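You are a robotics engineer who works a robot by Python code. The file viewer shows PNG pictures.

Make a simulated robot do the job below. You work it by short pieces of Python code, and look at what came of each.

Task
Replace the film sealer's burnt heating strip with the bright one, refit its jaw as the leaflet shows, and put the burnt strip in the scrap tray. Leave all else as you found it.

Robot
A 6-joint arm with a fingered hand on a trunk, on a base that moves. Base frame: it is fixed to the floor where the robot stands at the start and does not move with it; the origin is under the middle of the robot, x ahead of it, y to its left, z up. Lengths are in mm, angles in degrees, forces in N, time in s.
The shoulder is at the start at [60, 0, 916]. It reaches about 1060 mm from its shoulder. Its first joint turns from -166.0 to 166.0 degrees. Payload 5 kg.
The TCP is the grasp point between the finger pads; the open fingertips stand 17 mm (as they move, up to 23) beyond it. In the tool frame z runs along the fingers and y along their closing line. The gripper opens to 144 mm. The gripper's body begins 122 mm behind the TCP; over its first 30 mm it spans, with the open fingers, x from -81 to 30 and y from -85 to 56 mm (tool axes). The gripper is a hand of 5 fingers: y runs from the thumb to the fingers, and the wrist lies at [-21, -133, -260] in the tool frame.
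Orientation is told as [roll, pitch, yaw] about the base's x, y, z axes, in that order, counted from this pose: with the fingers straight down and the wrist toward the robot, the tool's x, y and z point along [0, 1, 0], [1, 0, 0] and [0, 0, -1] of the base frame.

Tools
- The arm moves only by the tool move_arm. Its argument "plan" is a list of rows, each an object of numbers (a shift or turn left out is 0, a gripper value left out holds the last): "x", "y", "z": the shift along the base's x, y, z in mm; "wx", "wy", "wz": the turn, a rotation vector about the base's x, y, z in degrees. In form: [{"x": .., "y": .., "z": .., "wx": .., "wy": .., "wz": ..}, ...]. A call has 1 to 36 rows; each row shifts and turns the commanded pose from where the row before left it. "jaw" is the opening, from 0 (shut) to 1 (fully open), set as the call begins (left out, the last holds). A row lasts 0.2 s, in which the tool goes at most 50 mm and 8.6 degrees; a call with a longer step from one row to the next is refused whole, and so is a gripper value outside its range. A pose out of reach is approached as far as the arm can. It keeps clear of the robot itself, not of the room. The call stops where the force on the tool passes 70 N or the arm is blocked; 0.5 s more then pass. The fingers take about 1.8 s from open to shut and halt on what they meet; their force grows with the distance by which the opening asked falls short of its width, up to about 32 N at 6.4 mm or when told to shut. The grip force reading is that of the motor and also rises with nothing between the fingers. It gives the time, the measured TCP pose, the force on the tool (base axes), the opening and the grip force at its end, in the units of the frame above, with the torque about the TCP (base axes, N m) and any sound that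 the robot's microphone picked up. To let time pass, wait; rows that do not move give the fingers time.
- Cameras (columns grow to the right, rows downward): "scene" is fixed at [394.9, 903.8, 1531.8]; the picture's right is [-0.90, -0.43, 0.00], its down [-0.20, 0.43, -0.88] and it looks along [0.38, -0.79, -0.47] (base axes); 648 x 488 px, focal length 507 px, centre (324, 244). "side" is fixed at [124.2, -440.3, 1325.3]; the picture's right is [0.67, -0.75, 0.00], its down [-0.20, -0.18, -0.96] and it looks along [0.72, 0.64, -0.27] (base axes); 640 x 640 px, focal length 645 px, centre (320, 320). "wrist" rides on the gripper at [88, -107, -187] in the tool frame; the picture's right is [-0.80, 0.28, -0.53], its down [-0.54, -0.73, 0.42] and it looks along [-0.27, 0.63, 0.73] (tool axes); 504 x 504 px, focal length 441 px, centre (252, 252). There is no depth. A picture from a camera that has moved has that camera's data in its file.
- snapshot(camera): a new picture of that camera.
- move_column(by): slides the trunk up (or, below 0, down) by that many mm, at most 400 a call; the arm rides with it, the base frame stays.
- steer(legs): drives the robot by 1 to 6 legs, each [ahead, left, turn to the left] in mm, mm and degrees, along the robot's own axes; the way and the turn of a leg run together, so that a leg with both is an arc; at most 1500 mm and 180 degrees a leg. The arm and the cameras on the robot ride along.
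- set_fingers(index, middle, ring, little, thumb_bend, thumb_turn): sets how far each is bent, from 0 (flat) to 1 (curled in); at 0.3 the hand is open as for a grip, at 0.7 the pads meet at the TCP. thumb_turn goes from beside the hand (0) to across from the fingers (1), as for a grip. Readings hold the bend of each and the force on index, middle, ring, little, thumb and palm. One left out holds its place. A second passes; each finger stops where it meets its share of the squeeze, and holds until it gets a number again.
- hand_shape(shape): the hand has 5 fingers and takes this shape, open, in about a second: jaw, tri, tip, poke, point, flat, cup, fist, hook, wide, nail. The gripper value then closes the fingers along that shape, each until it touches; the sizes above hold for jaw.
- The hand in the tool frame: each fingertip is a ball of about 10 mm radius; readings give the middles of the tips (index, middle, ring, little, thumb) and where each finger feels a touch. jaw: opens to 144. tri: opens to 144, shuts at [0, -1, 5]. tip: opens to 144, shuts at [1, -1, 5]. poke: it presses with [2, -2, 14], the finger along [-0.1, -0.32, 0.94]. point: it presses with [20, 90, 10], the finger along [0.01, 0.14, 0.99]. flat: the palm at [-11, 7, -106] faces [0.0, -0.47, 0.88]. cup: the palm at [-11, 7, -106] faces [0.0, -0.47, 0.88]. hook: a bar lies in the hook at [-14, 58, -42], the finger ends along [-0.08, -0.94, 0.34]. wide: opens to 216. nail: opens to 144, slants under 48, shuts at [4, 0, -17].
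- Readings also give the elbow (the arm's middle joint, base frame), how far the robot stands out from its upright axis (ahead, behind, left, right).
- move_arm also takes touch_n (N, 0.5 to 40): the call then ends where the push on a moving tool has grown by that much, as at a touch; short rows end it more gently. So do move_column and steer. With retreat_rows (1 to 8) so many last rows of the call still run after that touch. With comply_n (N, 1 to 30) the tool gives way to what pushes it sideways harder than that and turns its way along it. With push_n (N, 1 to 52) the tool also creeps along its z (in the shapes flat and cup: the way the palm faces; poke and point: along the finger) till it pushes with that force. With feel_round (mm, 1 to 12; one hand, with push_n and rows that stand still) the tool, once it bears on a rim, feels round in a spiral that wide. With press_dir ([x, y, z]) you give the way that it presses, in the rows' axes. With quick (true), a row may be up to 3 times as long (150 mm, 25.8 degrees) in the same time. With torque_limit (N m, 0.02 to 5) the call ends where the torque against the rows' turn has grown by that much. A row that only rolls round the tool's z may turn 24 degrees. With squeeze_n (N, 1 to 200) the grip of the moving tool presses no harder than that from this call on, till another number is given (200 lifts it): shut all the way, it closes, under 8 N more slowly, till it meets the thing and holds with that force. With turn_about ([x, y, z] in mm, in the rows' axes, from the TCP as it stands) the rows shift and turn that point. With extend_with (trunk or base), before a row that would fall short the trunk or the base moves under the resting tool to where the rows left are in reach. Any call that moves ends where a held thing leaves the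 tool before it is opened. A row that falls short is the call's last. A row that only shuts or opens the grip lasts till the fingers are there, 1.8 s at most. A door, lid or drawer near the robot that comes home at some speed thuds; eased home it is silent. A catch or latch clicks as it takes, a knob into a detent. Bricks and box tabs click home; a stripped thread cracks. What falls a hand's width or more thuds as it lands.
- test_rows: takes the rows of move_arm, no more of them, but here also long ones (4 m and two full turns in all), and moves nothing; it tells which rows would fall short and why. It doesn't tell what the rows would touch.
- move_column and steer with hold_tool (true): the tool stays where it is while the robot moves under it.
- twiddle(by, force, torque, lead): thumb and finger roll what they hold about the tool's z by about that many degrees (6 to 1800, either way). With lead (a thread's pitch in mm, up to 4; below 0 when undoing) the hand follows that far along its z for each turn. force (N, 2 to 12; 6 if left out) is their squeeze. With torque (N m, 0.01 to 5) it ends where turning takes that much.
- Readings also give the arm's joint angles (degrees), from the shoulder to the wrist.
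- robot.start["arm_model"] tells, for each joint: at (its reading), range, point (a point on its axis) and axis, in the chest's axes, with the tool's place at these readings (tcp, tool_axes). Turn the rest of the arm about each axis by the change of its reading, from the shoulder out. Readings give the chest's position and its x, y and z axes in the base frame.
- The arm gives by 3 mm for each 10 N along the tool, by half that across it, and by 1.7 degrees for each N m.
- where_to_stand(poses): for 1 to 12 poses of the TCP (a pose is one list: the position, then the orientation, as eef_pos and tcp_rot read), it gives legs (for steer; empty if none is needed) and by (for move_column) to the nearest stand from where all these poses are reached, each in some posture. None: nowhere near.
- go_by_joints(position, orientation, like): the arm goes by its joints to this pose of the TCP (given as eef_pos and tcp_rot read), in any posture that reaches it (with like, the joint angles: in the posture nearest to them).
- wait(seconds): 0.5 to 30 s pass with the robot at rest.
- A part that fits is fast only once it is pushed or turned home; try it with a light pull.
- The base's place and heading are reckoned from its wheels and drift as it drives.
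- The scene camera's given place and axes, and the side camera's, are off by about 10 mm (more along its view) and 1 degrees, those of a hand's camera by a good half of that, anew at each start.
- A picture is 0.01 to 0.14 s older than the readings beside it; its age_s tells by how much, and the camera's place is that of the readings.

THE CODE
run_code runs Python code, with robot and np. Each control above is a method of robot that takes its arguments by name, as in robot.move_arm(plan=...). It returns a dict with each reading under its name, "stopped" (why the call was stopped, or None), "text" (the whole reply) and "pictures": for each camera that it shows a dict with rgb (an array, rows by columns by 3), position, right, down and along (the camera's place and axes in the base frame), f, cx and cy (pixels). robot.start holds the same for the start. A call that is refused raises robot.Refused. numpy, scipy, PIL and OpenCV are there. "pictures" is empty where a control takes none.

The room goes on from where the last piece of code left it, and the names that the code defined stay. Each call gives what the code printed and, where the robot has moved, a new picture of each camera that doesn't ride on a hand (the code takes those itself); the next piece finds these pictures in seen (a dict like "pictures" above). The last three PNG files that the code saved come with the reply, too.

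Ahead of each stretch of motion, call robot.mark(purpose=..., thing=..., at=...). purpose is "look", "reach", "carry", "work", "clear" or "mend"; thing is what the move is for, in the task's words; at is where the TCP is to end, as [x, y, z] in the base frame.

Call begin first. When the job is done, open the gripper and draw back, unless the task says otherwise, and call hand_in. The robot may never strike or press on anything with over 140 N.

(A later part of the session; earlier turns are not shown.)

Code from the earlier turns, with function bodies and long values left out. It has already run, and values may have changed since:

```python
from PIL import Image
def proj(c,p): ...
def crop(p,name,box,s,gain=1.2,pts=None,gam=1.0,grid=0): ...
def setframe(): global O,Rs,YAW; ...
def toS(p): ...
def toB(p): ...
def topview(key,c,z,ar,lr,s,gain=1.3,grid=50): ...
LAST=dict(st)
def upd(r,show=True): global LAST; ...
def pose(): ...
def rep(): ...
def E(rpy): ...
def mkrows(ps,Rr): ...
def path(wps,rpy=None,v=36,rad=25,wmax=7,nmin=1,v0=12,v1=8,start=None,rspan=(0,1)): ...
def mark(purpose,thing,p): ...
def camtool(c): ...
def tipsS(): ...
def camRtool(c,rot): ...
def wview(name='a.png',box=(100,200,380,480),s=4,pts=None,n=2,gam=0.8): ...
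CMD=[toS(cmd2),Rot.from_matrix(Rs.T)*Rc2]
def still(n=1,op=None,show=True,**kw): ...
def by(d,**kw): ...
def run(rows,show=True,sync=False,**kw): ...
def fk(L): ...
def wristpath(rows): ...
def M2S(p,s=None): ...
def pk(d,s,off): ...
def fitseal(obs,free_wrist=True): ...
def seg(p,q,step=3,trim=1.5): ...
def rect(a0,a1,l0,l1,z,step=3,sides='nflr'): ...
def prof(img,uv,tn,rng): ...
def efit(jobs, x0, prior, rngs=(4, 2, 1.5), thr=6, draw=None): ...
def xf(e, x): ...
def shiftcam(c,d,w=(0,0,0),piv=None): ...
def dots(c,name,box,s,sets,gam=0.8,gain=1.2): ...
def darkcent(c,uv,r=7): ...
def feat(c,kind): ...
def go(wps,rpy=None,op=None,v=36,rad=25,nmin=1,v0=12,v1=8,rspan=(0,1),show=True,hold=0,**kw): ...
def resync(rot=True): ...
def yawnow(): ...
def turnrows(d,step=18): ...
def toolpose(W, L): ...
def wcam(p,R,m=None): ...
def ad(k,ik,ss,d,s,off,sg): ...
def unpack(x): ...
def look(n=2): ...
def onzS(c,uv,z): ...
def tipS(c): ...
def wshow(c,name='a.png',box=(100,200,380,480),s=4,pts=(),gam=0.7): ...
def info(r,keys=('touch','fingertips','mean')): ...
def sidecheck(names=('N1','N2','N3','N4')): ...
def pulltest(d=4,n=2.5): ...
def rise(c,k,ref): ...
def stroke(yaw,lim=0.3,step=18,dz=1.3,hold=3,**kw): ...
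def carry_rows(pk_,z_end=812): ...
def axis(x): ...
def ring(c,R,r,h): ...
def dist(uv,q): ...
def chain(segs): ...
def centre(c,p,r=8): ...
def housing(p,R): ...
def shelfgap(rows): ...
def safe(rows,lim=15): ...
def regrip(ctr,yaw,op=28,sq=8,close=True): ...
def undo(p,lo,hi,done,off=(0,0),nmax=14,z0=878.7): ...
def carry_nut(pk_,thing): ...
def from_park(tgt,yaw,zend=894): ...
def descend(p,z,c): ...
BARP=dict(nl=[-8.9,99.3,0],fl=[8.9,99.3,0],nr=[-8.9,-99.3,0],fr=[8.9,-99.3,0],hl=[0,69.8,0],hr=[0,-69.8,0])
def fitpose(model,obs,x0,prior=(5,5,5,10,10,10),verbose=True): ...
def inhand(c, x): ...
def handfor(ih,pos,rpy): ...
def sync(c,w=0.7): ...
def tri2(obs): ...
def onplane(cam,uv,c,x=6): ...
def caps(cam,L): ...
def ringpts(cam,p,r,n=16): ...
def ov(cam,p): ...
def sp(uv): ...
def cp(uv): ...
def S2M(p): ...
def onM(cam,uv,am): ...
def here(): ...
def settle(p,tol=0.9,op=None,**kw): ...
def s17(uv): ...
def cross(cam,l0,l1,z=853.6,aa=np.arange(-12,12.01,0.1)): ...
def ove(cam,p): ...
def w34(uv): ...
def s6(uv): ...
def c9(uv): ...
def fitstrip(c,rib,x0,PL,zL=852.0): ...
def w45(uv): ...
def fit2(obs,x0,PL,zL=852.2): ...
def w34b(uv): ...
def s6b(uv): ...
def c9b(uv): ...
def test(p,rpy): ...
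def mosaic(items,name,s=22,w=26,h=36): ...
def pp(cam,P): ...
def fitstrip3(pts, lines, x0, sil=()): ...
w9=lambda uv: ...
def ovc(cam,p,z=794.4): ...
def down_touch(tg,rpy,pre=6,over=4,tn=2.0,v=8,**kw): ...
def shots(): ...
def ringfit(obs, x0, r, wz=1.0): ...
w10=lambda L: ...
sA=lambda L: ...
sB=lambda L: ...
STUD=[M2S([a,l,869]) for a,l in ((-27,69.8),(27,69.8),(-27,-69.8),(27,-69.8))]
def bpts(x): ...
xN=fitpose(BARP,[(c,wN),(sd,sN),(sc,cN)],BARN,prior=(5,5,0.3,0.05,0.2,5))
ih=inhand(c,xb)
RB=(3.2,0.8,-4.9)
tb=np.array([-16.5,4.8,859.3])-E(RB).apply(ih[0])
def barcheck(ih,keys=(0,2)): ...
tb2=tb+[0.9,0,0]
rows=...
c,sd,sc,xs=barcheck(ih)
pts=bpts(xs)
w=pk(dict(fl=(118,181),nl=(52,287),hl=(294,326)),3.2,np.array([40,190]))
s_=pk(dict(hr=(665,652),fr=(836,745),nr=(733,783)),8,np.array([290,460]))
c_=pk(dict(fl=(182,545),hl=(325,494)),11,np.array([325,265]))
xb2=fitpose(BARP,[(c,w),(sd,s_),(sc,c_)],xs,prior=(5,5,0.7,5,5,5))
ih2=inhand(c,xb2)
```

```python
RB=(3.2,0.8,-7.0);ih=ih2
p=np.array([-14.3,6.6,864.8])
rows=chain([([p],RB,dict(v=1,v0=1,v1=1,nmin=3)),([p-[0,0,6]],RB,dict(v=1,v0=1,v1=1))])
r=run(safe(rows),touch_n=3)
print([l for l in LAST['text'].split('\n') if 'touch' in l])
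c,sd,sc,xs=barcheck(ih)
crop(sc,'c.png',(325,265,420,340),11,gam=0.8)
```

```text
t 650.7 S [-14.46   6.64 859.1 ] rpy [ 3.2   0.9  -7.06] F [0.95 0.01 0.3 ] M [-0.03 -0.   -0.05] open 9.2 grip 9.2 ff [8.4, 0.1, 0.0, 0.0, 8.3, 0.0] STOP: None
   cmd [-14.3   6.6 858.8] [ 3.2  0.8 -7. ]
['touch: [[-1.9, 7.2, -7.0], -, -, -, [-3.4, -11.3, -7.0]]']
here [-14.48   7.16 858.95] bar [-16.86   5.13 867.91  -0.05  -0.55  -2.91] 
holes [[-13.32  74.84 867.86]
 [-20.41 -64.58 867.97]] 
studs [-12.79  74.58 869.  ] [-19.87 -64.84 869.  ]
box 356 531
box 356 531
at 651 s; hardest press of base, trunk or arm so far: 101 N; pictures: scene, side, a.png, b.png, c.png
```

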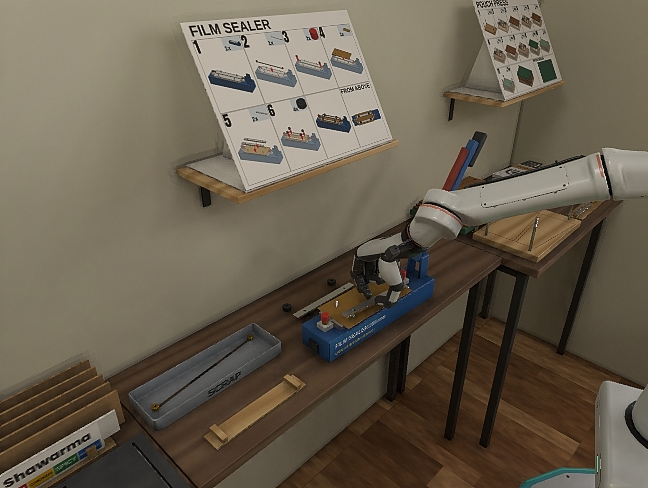

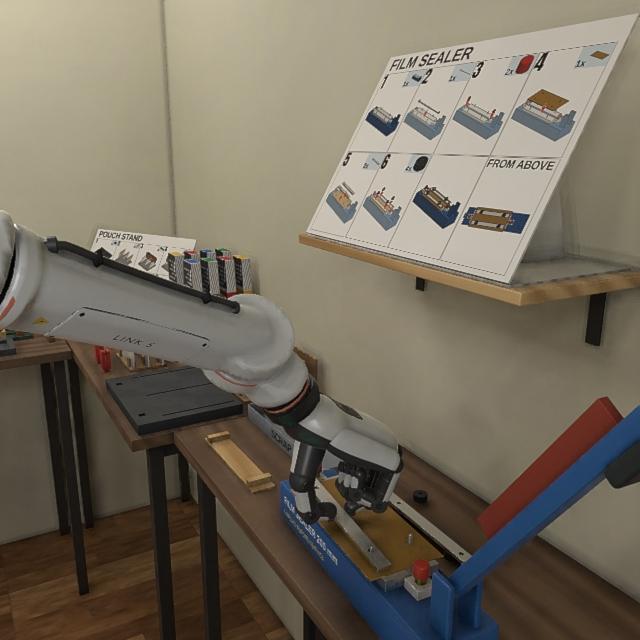

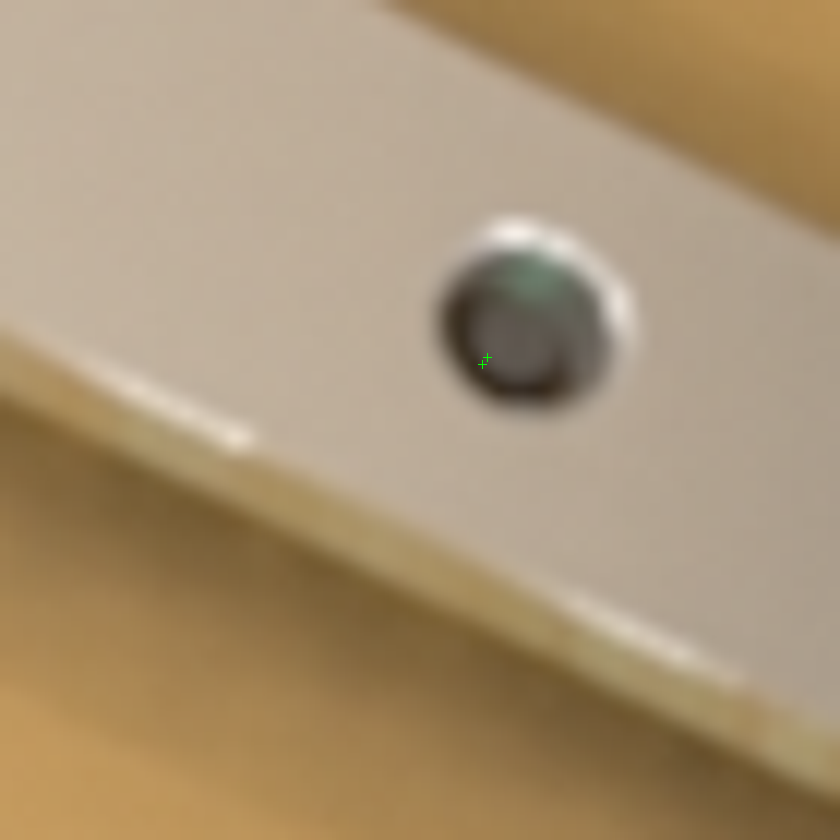

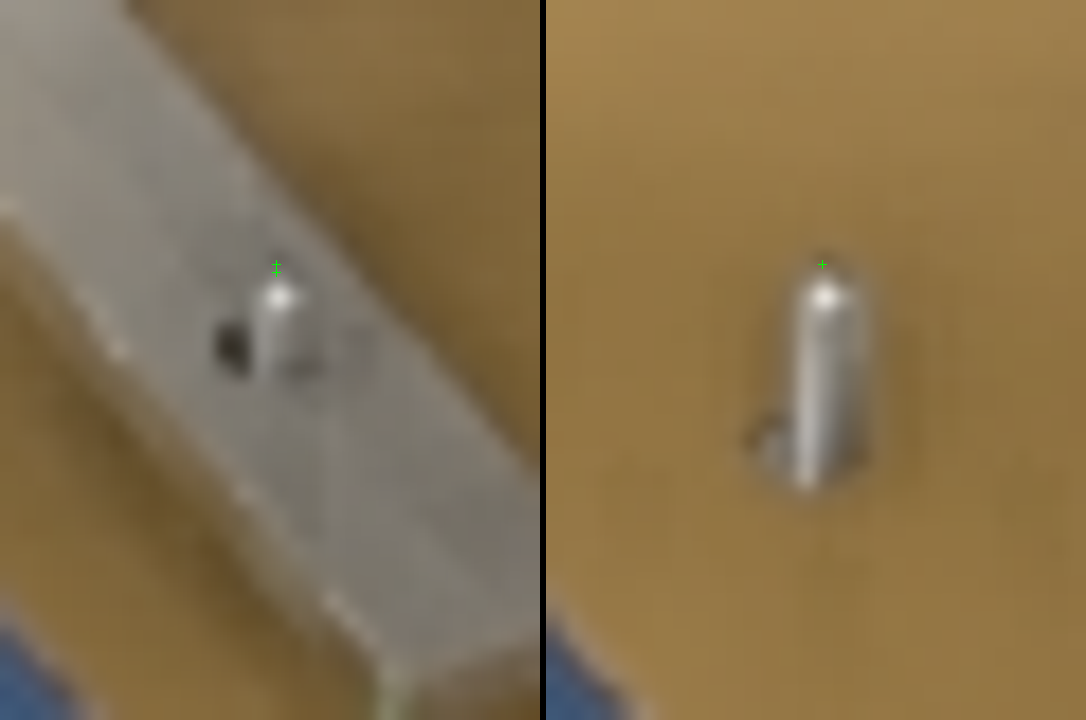

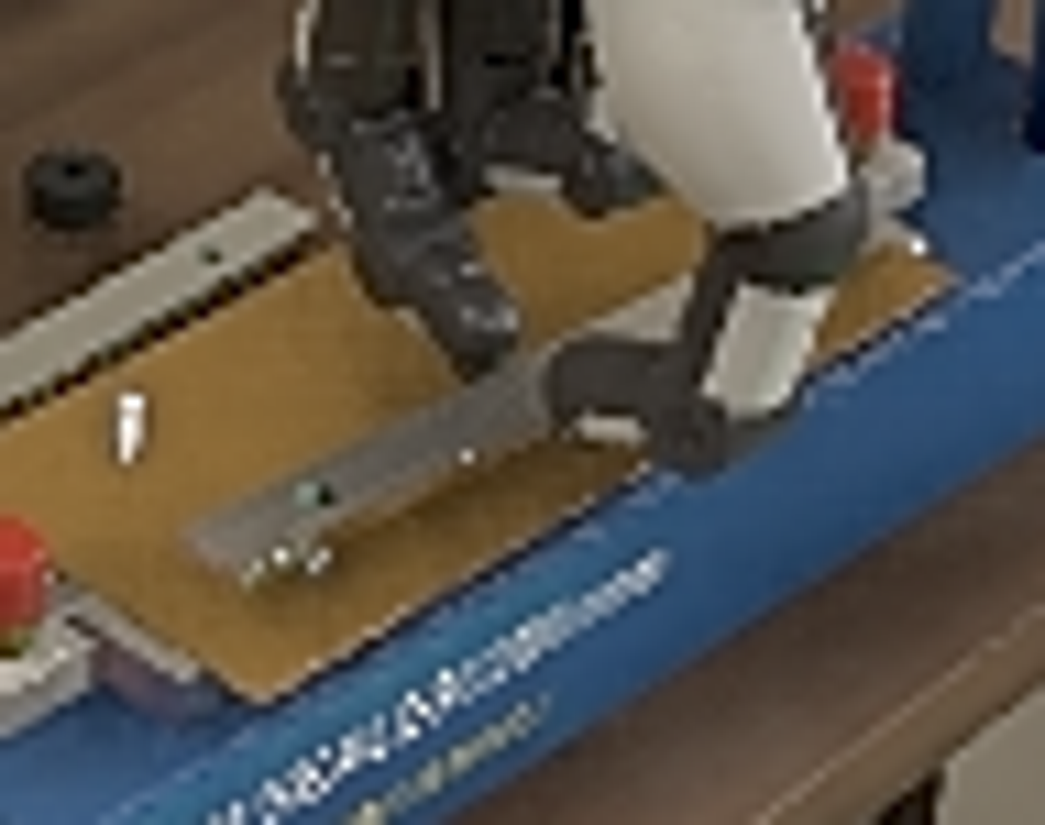

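```python
pts=bpts(xs)
wshow(c,'a.png',(40,200,200,330),6.4,pts=pts+[STUD[0],STUD[1]],gam=0.8)
crop(sd,'b.png',(290,460,410,580),8,gam=0.8,pts=[proj(sd,toB(p)) for p in pts])
u=proj(c,toB(pts[4]));print(u)
a=np.asarray(c['rgb'],float)[int(u[1])-16:int(u[1])+12,int(u[0])-10:int(u[0])+18]
a=np.clip((a-20)/(110-20),0,1)*255
Image.fromarray(a.astype(np.uint8)).resize((840,840),Image.BICUBIC).save('c.png');print(int(u[0])-10,int(u[1])-16)
```

```text
[131.22 292.38]
121 276
at 651 s; hardest press of base, trunk or arm so far: 101 N; pictures: a.png, b.png, c.png
```

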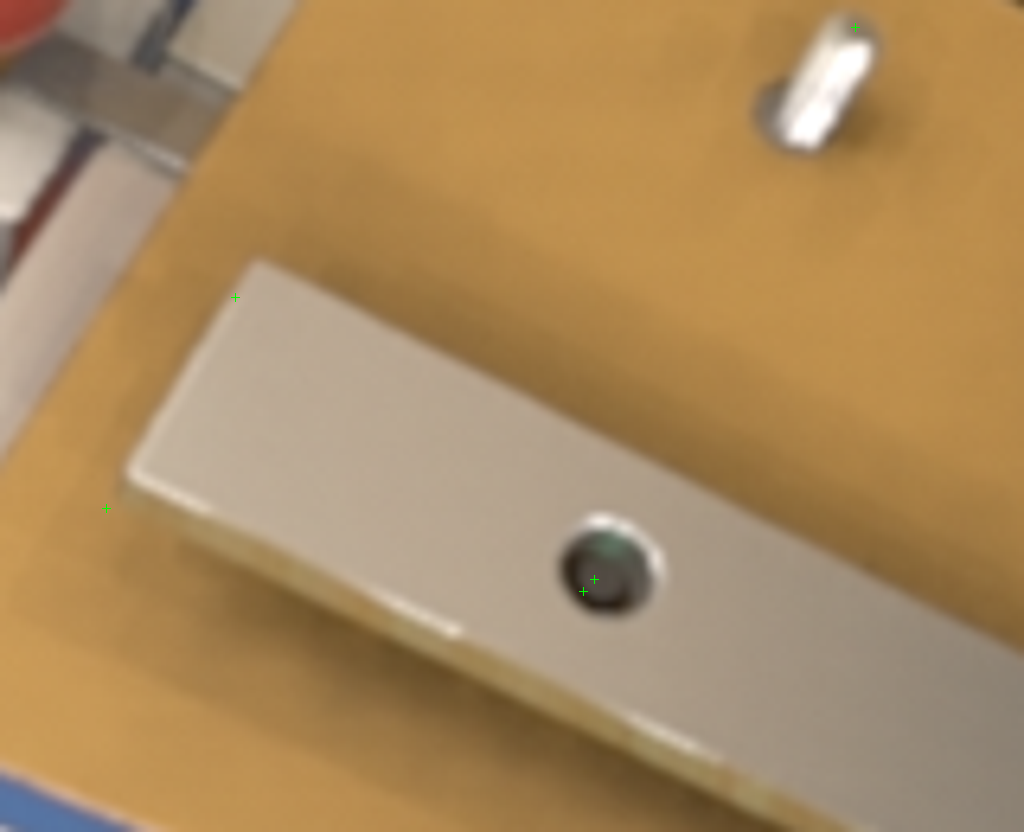

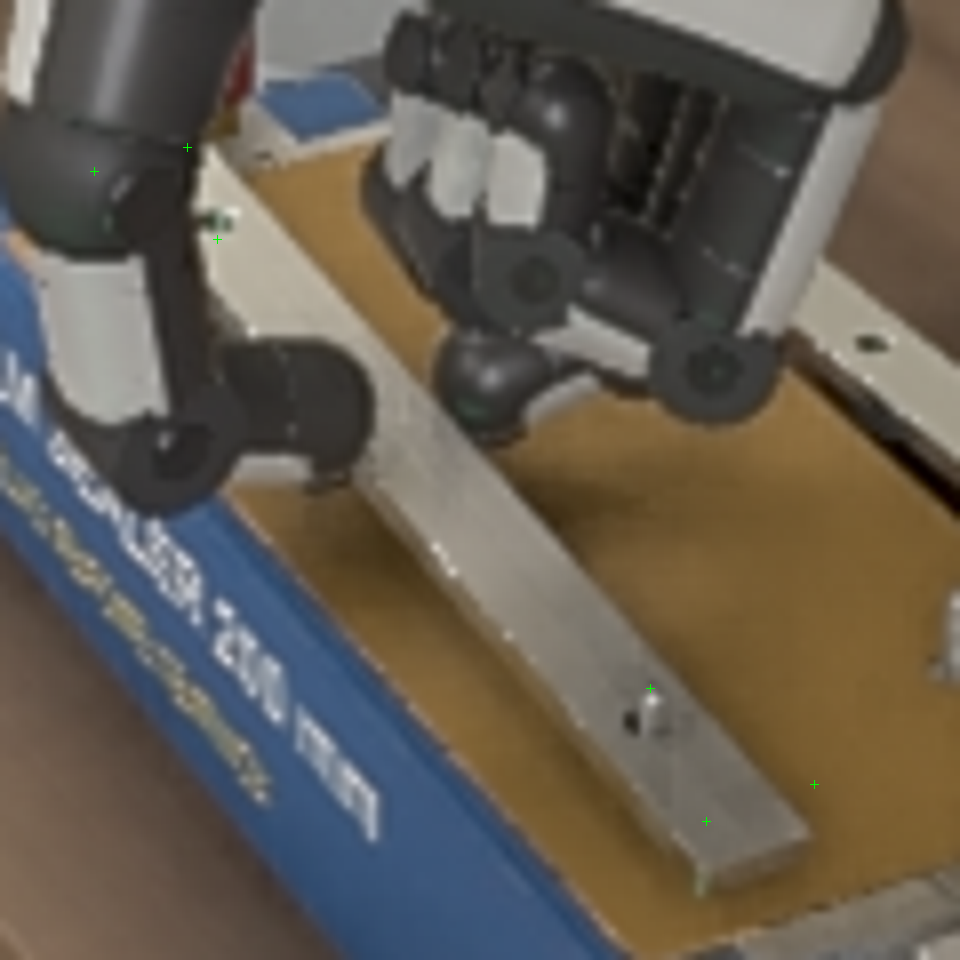

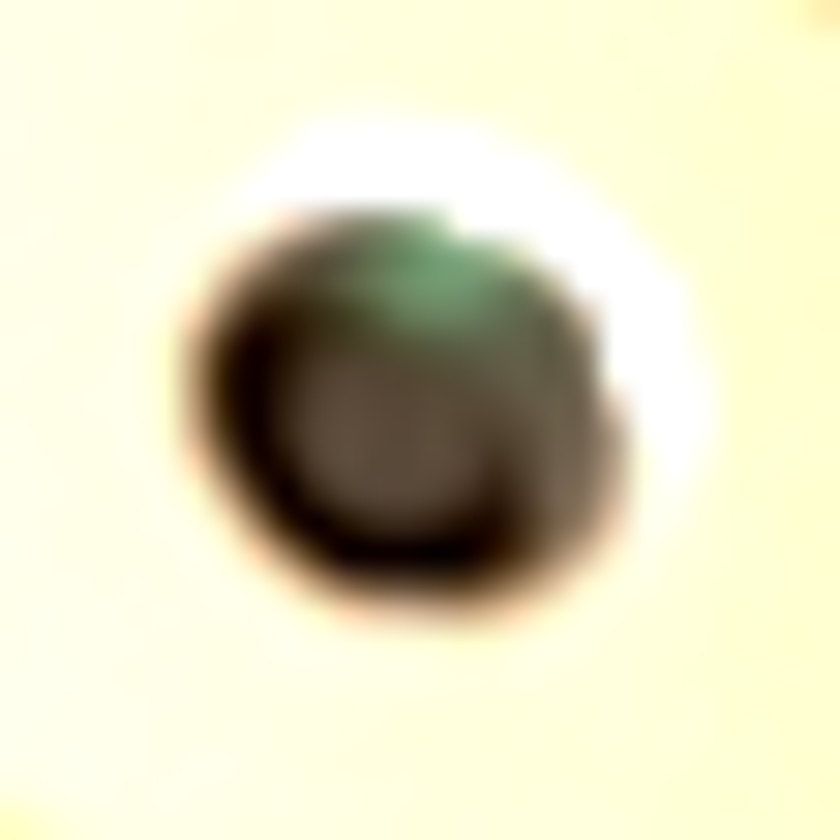

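```python
w=pk(dict(fl=(257,256),nl=(127,473),hl=(612,567)),6.4,np.array([40,200]))
s_=pk(dict(hl=(216,221),hr=(648,721),fr=(809,834),nr=(703,872)),8,np.array([290,460]))
c_=pk(dict(fl=(178,538),hl=(320,493)),11,np.array([325,265]))
xb3=fitpose(BARP,[(c,w),(sd,s_),(sc,c_)],xs,prior=(5,5,0.7,8,5,5))
P=np.array(bpts(xb3));print(P[4:]);ih3=inhand(c,xb3);print(ih3[0],ih3[1].as_euler('xyz',degrees=True))
hb=xb3[:3]+E(xb3[3:]).apply([0,69.8,-5]);print('hole bottom',hb)
print('hole top by wrist',onzS(c,w['hl'],P[4][2]))
for z in (868,869): print(z,'stud',onzS(c,np.array([121+395/30,276+425/30]),z))
print('N2 tip',onzS(c,np.array([40+852/6.4,200+38/6.4]),868),'N2 foot',onzS(c,np.array([40+801/6.4,200+125/6.4]),854.3))
```

```text
pose [-17.11   4.89 867.32   4.06  -0.63  -3.03] res [ 0.3  0.1  0.1 -0.3 -1.   0.6  0.3 -0.5  0.   0.3  0.2 -0.2 -0.  -0.3  0.2 -1.1 -0.3  0.1]
[[-13.48  74.42 872.26]
 [-20.74 -64.64 862.38]]
[-2.38 -2.62  8.64] [ 0.82 -1.29  4.12]
hole bottom [-13.41  74.77 867.27]
hole top by wrist [-13.04  74.14 872.26]
868 stud [-11.85  74.02 868.  ]
869 stud [-12.35  74.13 869.  ]
N2 tip [ 40.83  71.72 868.  ] N2 foot [ 40.91  71.41 854.3 ]
at 651 s; hardest press of base, trunk or arm so far: 101 N; pictures: none, as the robot has not moved
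```

```python
p=np.array([-13.4,6.4,858.3])
rows=chain([([p],RB,dict(v=1,v0=1,v1=1,nmin=2)),([[p[0],p[1],847.5]],RB,dict(v=1.3,v0=1,v1=1))])
r=run(safe(rows),touch_n=4)
print([l for l in LAST['text'].split('\n') if 'touch' in l])
c,sd,sc,xs=barcheck(ih)
crop(sc,'c.png',(325,265,420,340),11,gam=0.8)
```

```text
t 653.4 S [-14.09   7.4  850.3 ] rpy [ 3.3   0.9  -7.06] F [ 0.22 -0.03  0.9 ] M [-0.01 -0.01 -0.01] open 9.2 grip 8.9 ff [9.2, 0.1, 0.0, 0.0, 8.9, 0.0] STOP: stopped in row 11: the force on the tool changed by as much as was asked; the commanded pose now lies on the row's line, as far along as the tool got
   cmd [-13.4   6.4 850.3] [ 3.2  0.8 -7. ]
['touch: [[-2.3, 6.9, -7.0], -, -, -, [-2.9, -11.4, -7.9]]']
here [-14.13   7.41 850.63] bar [-16.55   4.85 860.06   0.03  -0.52  -2.89] 
holes [[-13.02  74.56 860.1 ]
 [-20.07 -64.86 860.02]] 
studs [-12.79  74.58 869.  ] [-19.87 -64.84 869.  ]
box 356 537
box 356 537
at 653 s; hardest press of base, trunk or arm so far: 101 N; pictures: scene, side, a.png, b.png, c.png
```

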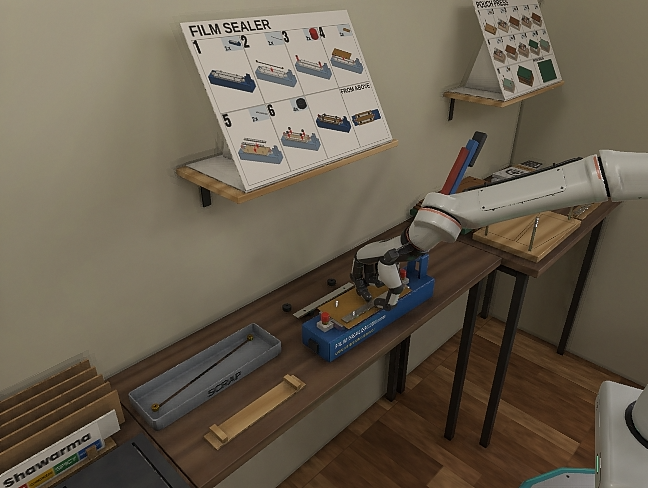

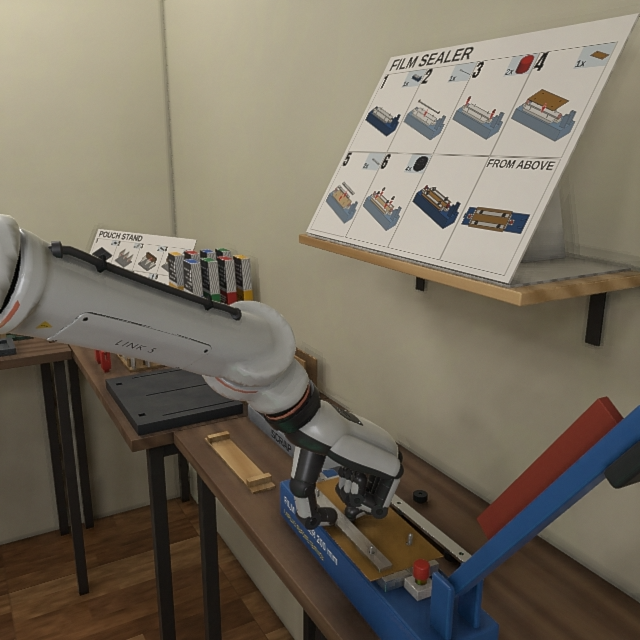

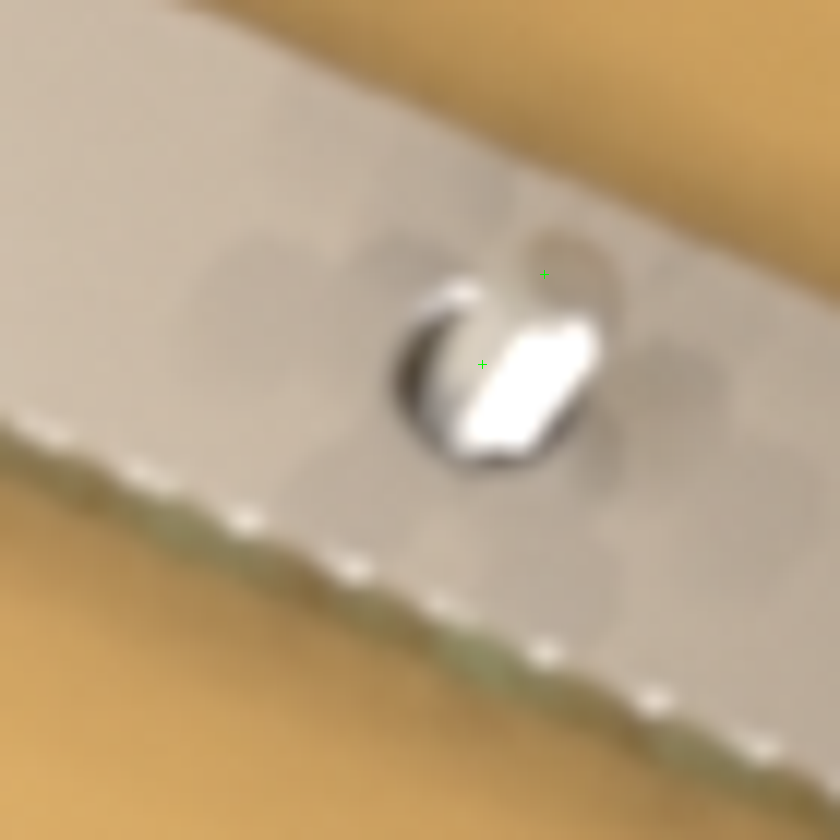

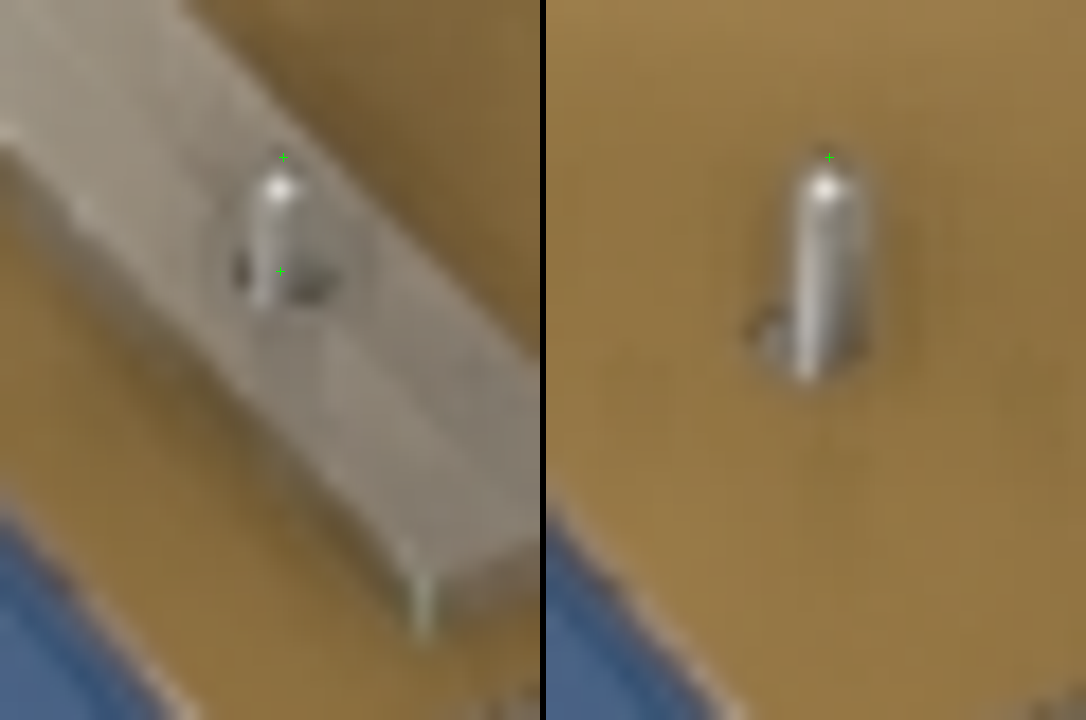

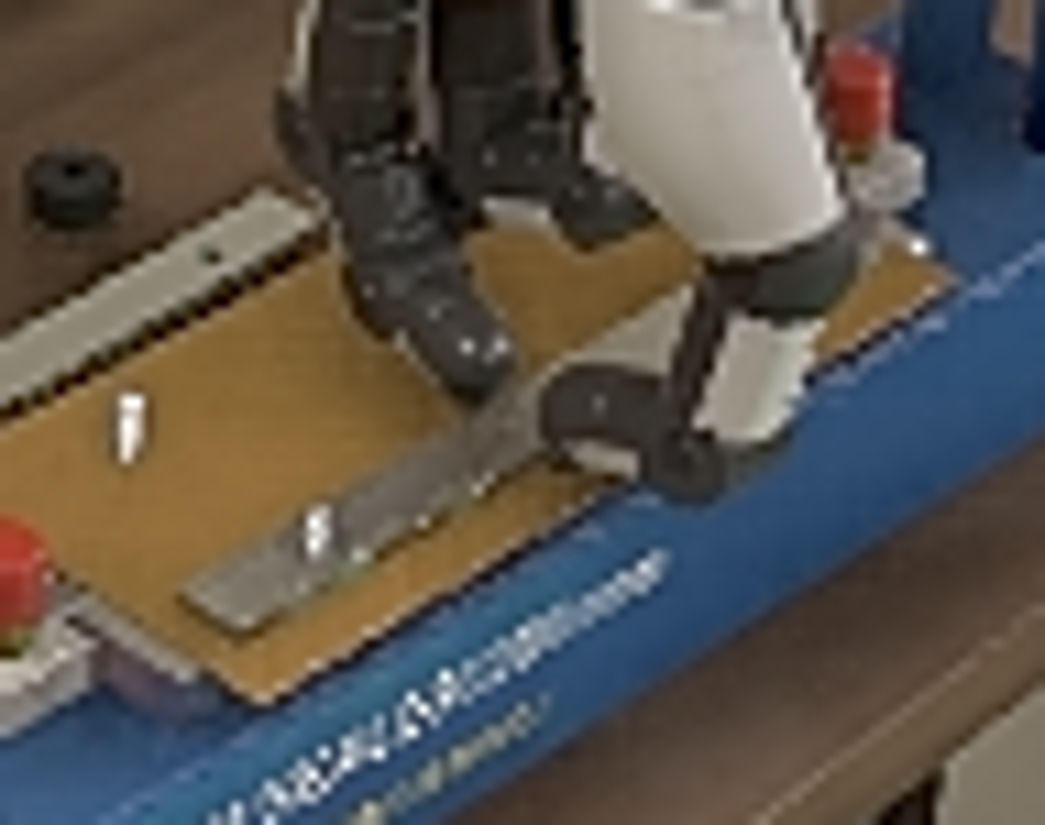

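```python
mark('clear','front clamp bar',[-13.4,6.4,880])
r=run([dict(z=0.8),dict(x=0)],jaw=22/144)
tg=np.array([133.2,16.4,790.5]);RB=(3,4,-5.0)
mark('reach','rear clamp bar',tg)
rows=chain([([[-13.4,6.4,886],[122,13,886]],(3,0,-5),dict(v=28,rad=20,v0=6,v1=20,rspan=(0.3,1))),([[133.8,16.4,855],[133.8,16.4,809]],RB,dict(v=20,rad=15,v0=18,v1=6,rspan=(0.3,0.9)))])
print(len(rows),shelfgap(rows).min())
r=run(safe(rows),jaw=25/144)
c=look(3);sd,sc=shots();print(here(),tipS(c))
edge=[xN[:3]+E(xN[3:]).apply([s*8.9,l,0]) for s in (-1,1) for l in range(-90,100,20)]
wshow(c,'a.png',(20,170,360,504),3,pts=edge+bpts(xN))
crop(sd,'b.png',(350,440,480,580),7,gam=0.8)
```

```text
t 655.1 S [-14.94   6.48 852.8 ] rpy [ 3.3   0.9  -7.06] F [-0.54  0.98  0.2 ] M [-0.01 -0.   -0.03] open 22.6 grip 0.1 ff [0.0, 0.0, 0.0, 0.0, 0.1, 0.0] STOP: None
   cmd [-13.4   6.4 851.1] [ 3.2  0.8 -7. ]
14 30.079487917539737
t 658.2 S [133.18  16.74 810.8 ] rpy [ 2.9   3.9  -5.26] F [ 0.12  0.57 -0.4 ] M [ 0.03  0.   -0.02] open 23.9 grip 0.0 ff [0.0, 0.0, 0.0, 0.0, 0.1, 0.1] STOP: None
   cmd [133.8  16.4 809. ] [ 3.  4. -5.]
[132.89  17.23 810.82] [[158.14  18.98 824.84]
 [129.9    2.37 878.29]
 [123.56 -20.25 888.05]
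 [121.42 -38.2  897.  ]
 [109.44  21.86 830.02]]
at 658 s; hardest press of base, trunk or arm so far: 101 N; pictures: scene, side, a.png, b.png
```

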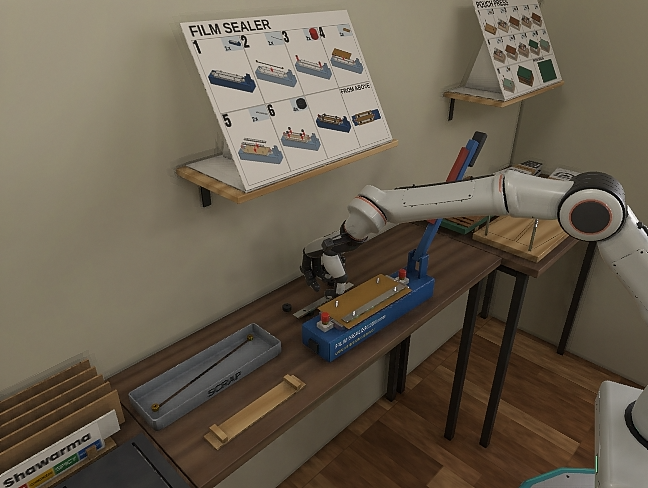

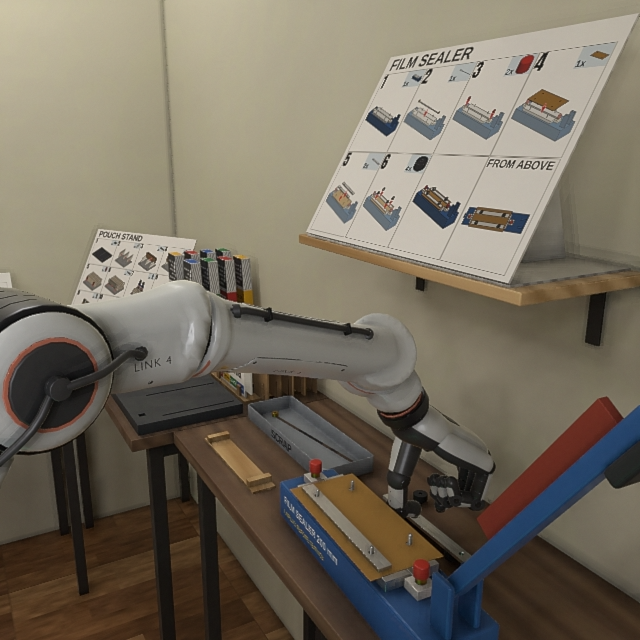

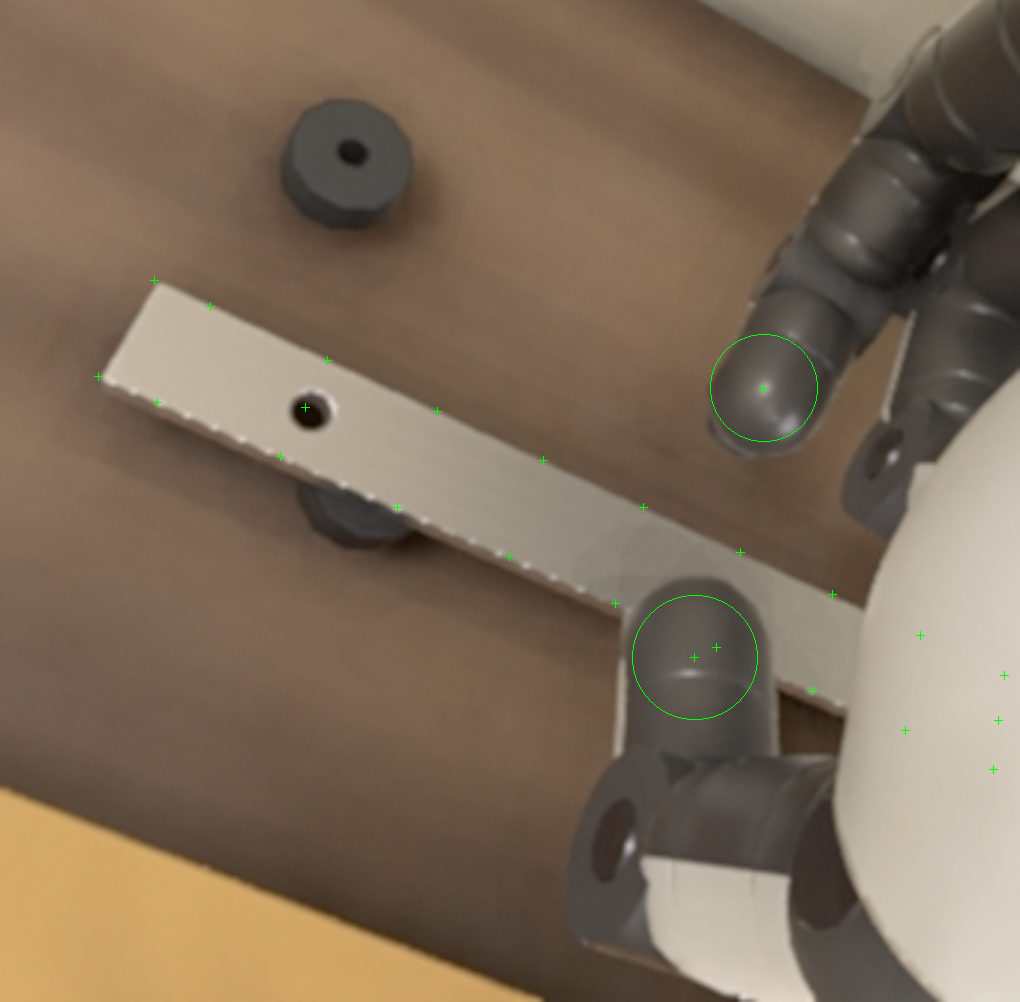

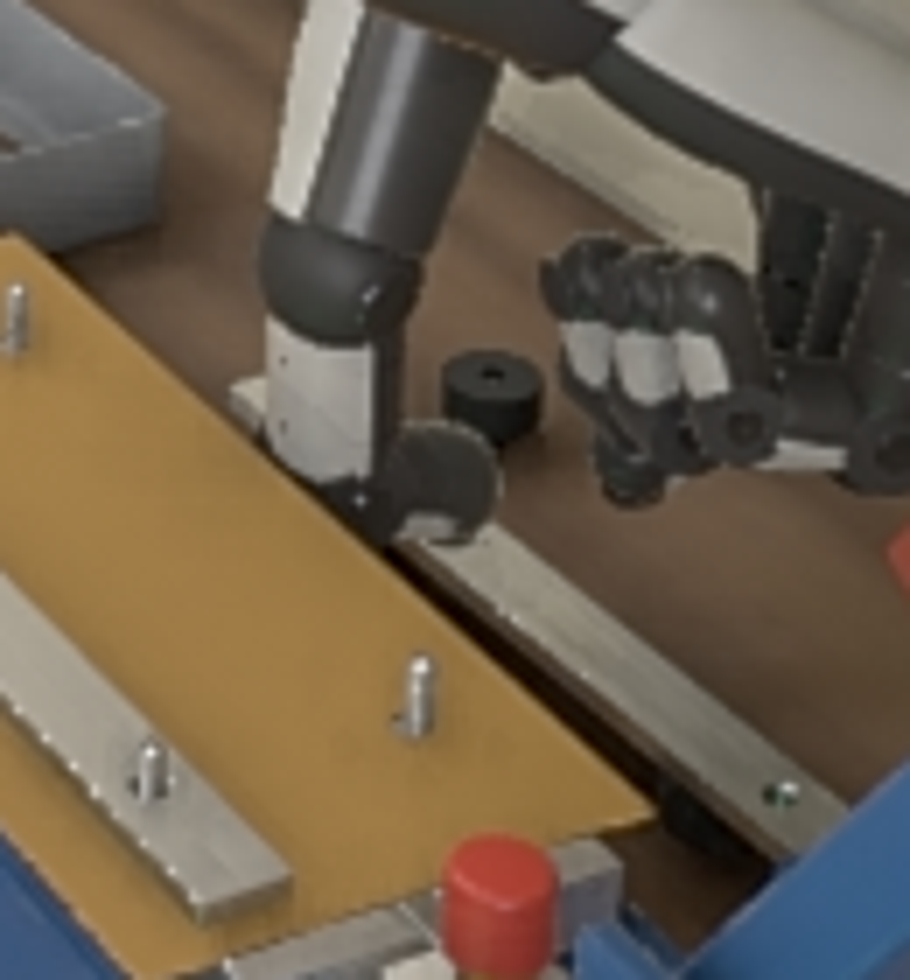

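```python
r=go([[133.4,16.2,790.5]],v=5,v0=4,v1=2.5,touch_n=2)
c=look(3);print(here(),tipS(c))
wshow(c,'a.png',(20,170,360,504),3,pts=edge+bpts(xN))
sd,sc=shots();crop(sd,'b.png',(350,440,480,580),7,gam=0.8)
```

```text
t 659.6 S [132.04  16.36 791.4 ] rpy [ 2.9   3.9  -5.16] F [-0.35  0.72 -0.5 ] M [ 0.03 -0.01  0.  ] open 23.9 grip 0.0 ff [0.0, 0.0, 0.0, 0.0, 0.0, 0.0] STOP: None
   cmd [133.4  16.2 790.5] [ 3.  4. -5.]
[132.08  17.05 791.56] [[157.65  19.05 805.75]
 [129.38   2.45 859.18]
 [123.05 -20.18 868.95]
 [120.92 -38.12 877.91]
 [108.94  21.88 810.88]]
at 660 s; hardest press of base, trunk or arm so far: 101 N; pictures: scene, side, a.png, b.png
```

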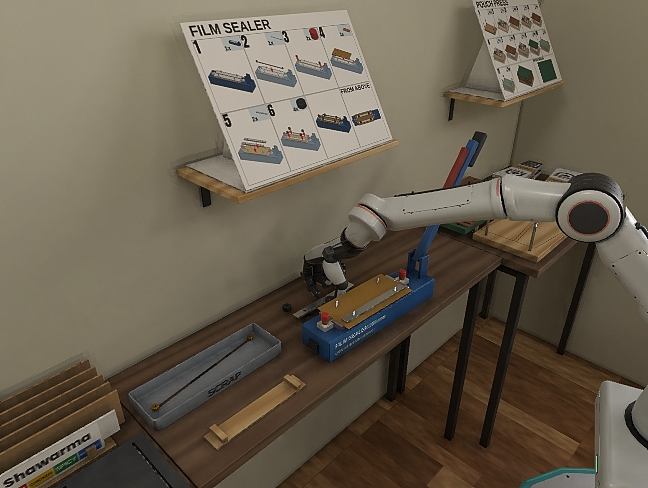

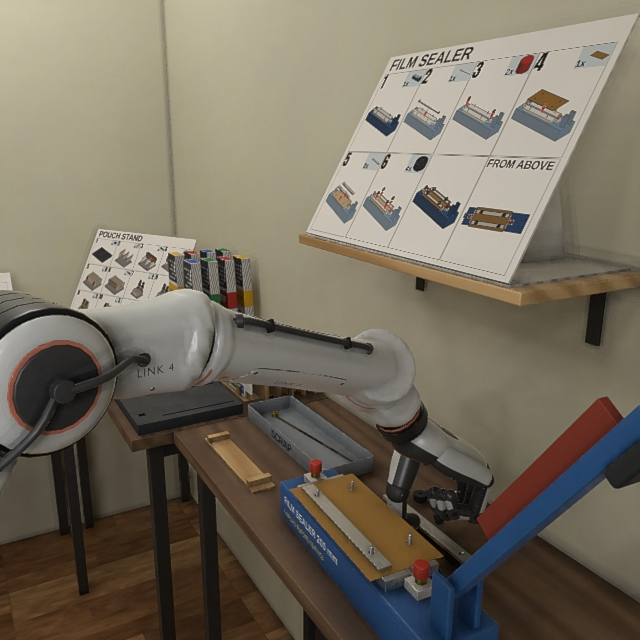

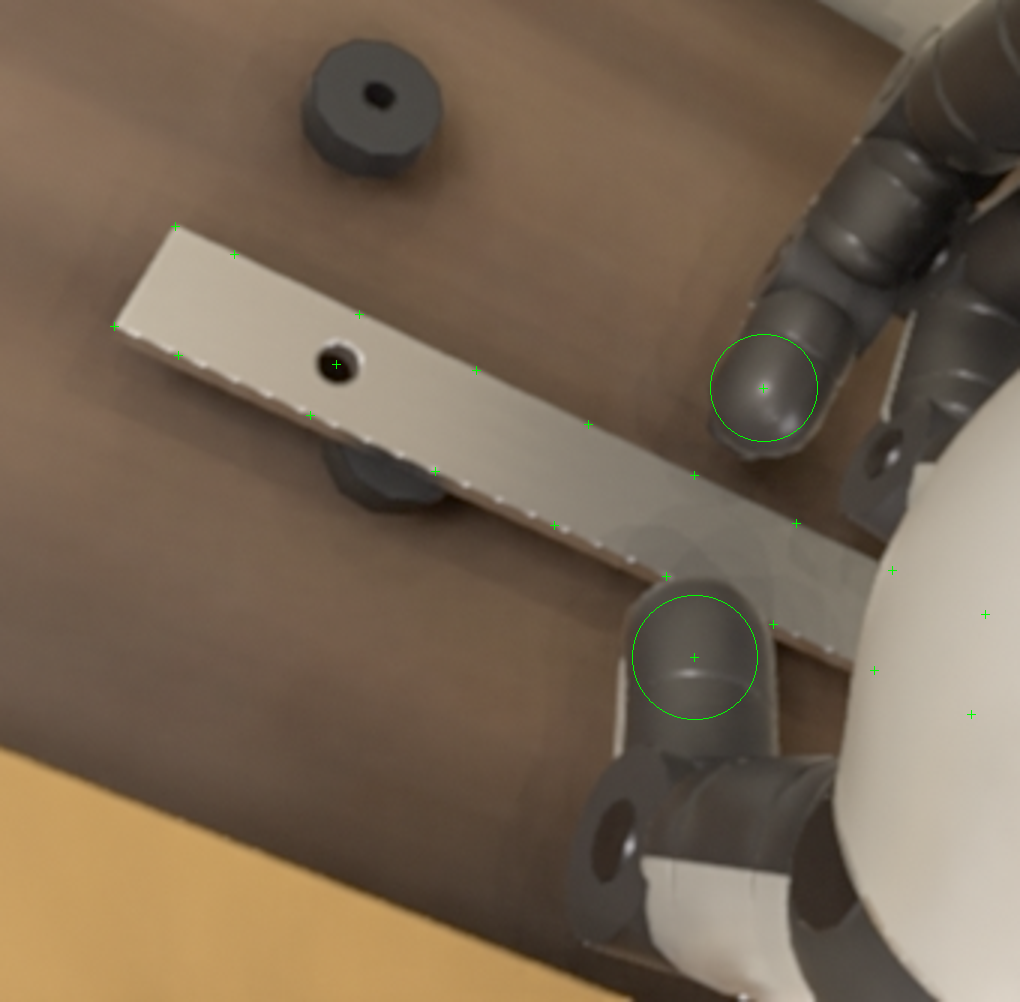

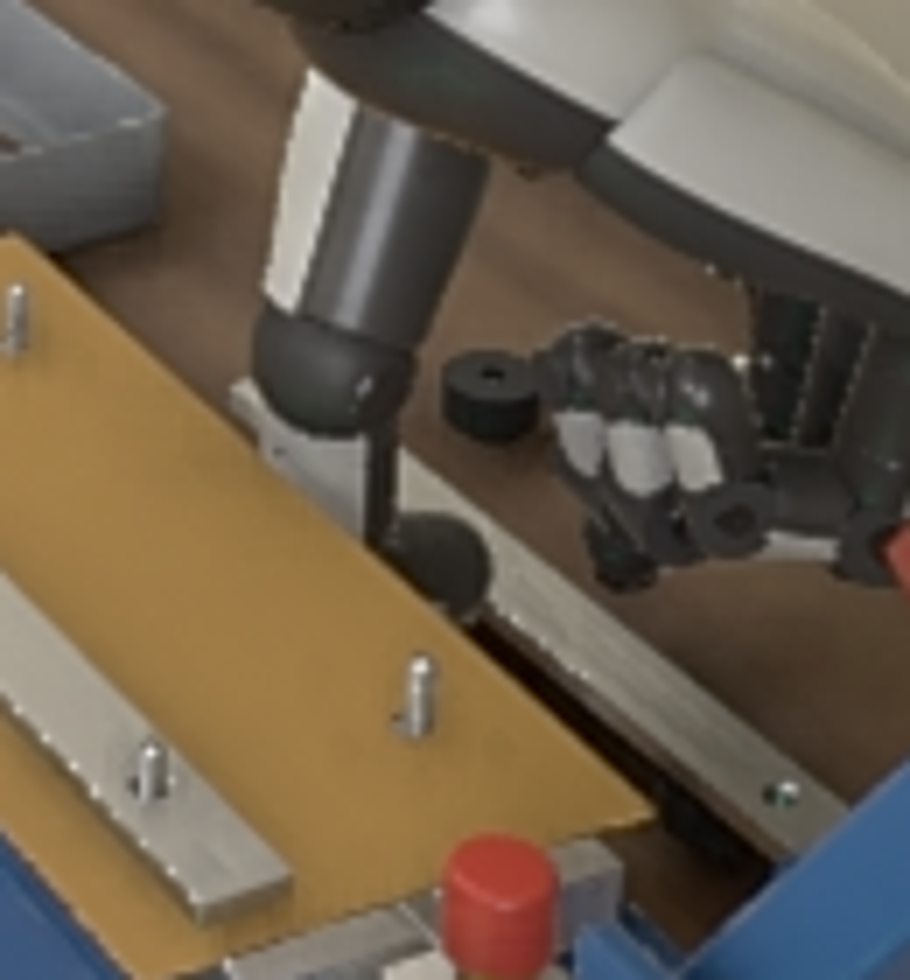

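```python
r=run([dict(z=-0.9),dict(x=0),dict(x=0)],jaw=0.0,squeeze_n=6)
c=look(3);print(here(),tipS(c));print([l for l in LAST['text'].split('\n') if 'touch' in l])
wshow(c,'a.png',(20,170,360,504),3,pts=edge+bpts(xN))
```

```text
t 661.5 S [131.69  17.4  790.5 ] rpy [ 2.8   3.9  -5.26] F [0.41 0.03 0.6 ] M [ 0.01 -0.03  0.02] open 9.7 grip 5.8 ff [5.2, 0.1, 0.0, 0.0, 5.3, 0.0] STOP: None
   cmd [133.4  16.2 789.6] [ 3.  4. -5.]
[131.71  17.53 790.58] [[148.61  20.63 804.11]
 [130.49   1.21 871.31]
 [124.44 -20.77 879.9 ]
 [125.03 -38.6  887.4 ]
 [115.5   21.31 809.05]]
['touch: [[-1.8, 7.6, -6.9], -, -, -, [-1.7, -9.7, -6.8]]']
at 662 s; hardest press of base, trunk or arm so far: 101 N; pictures: scene, side, a.png
```

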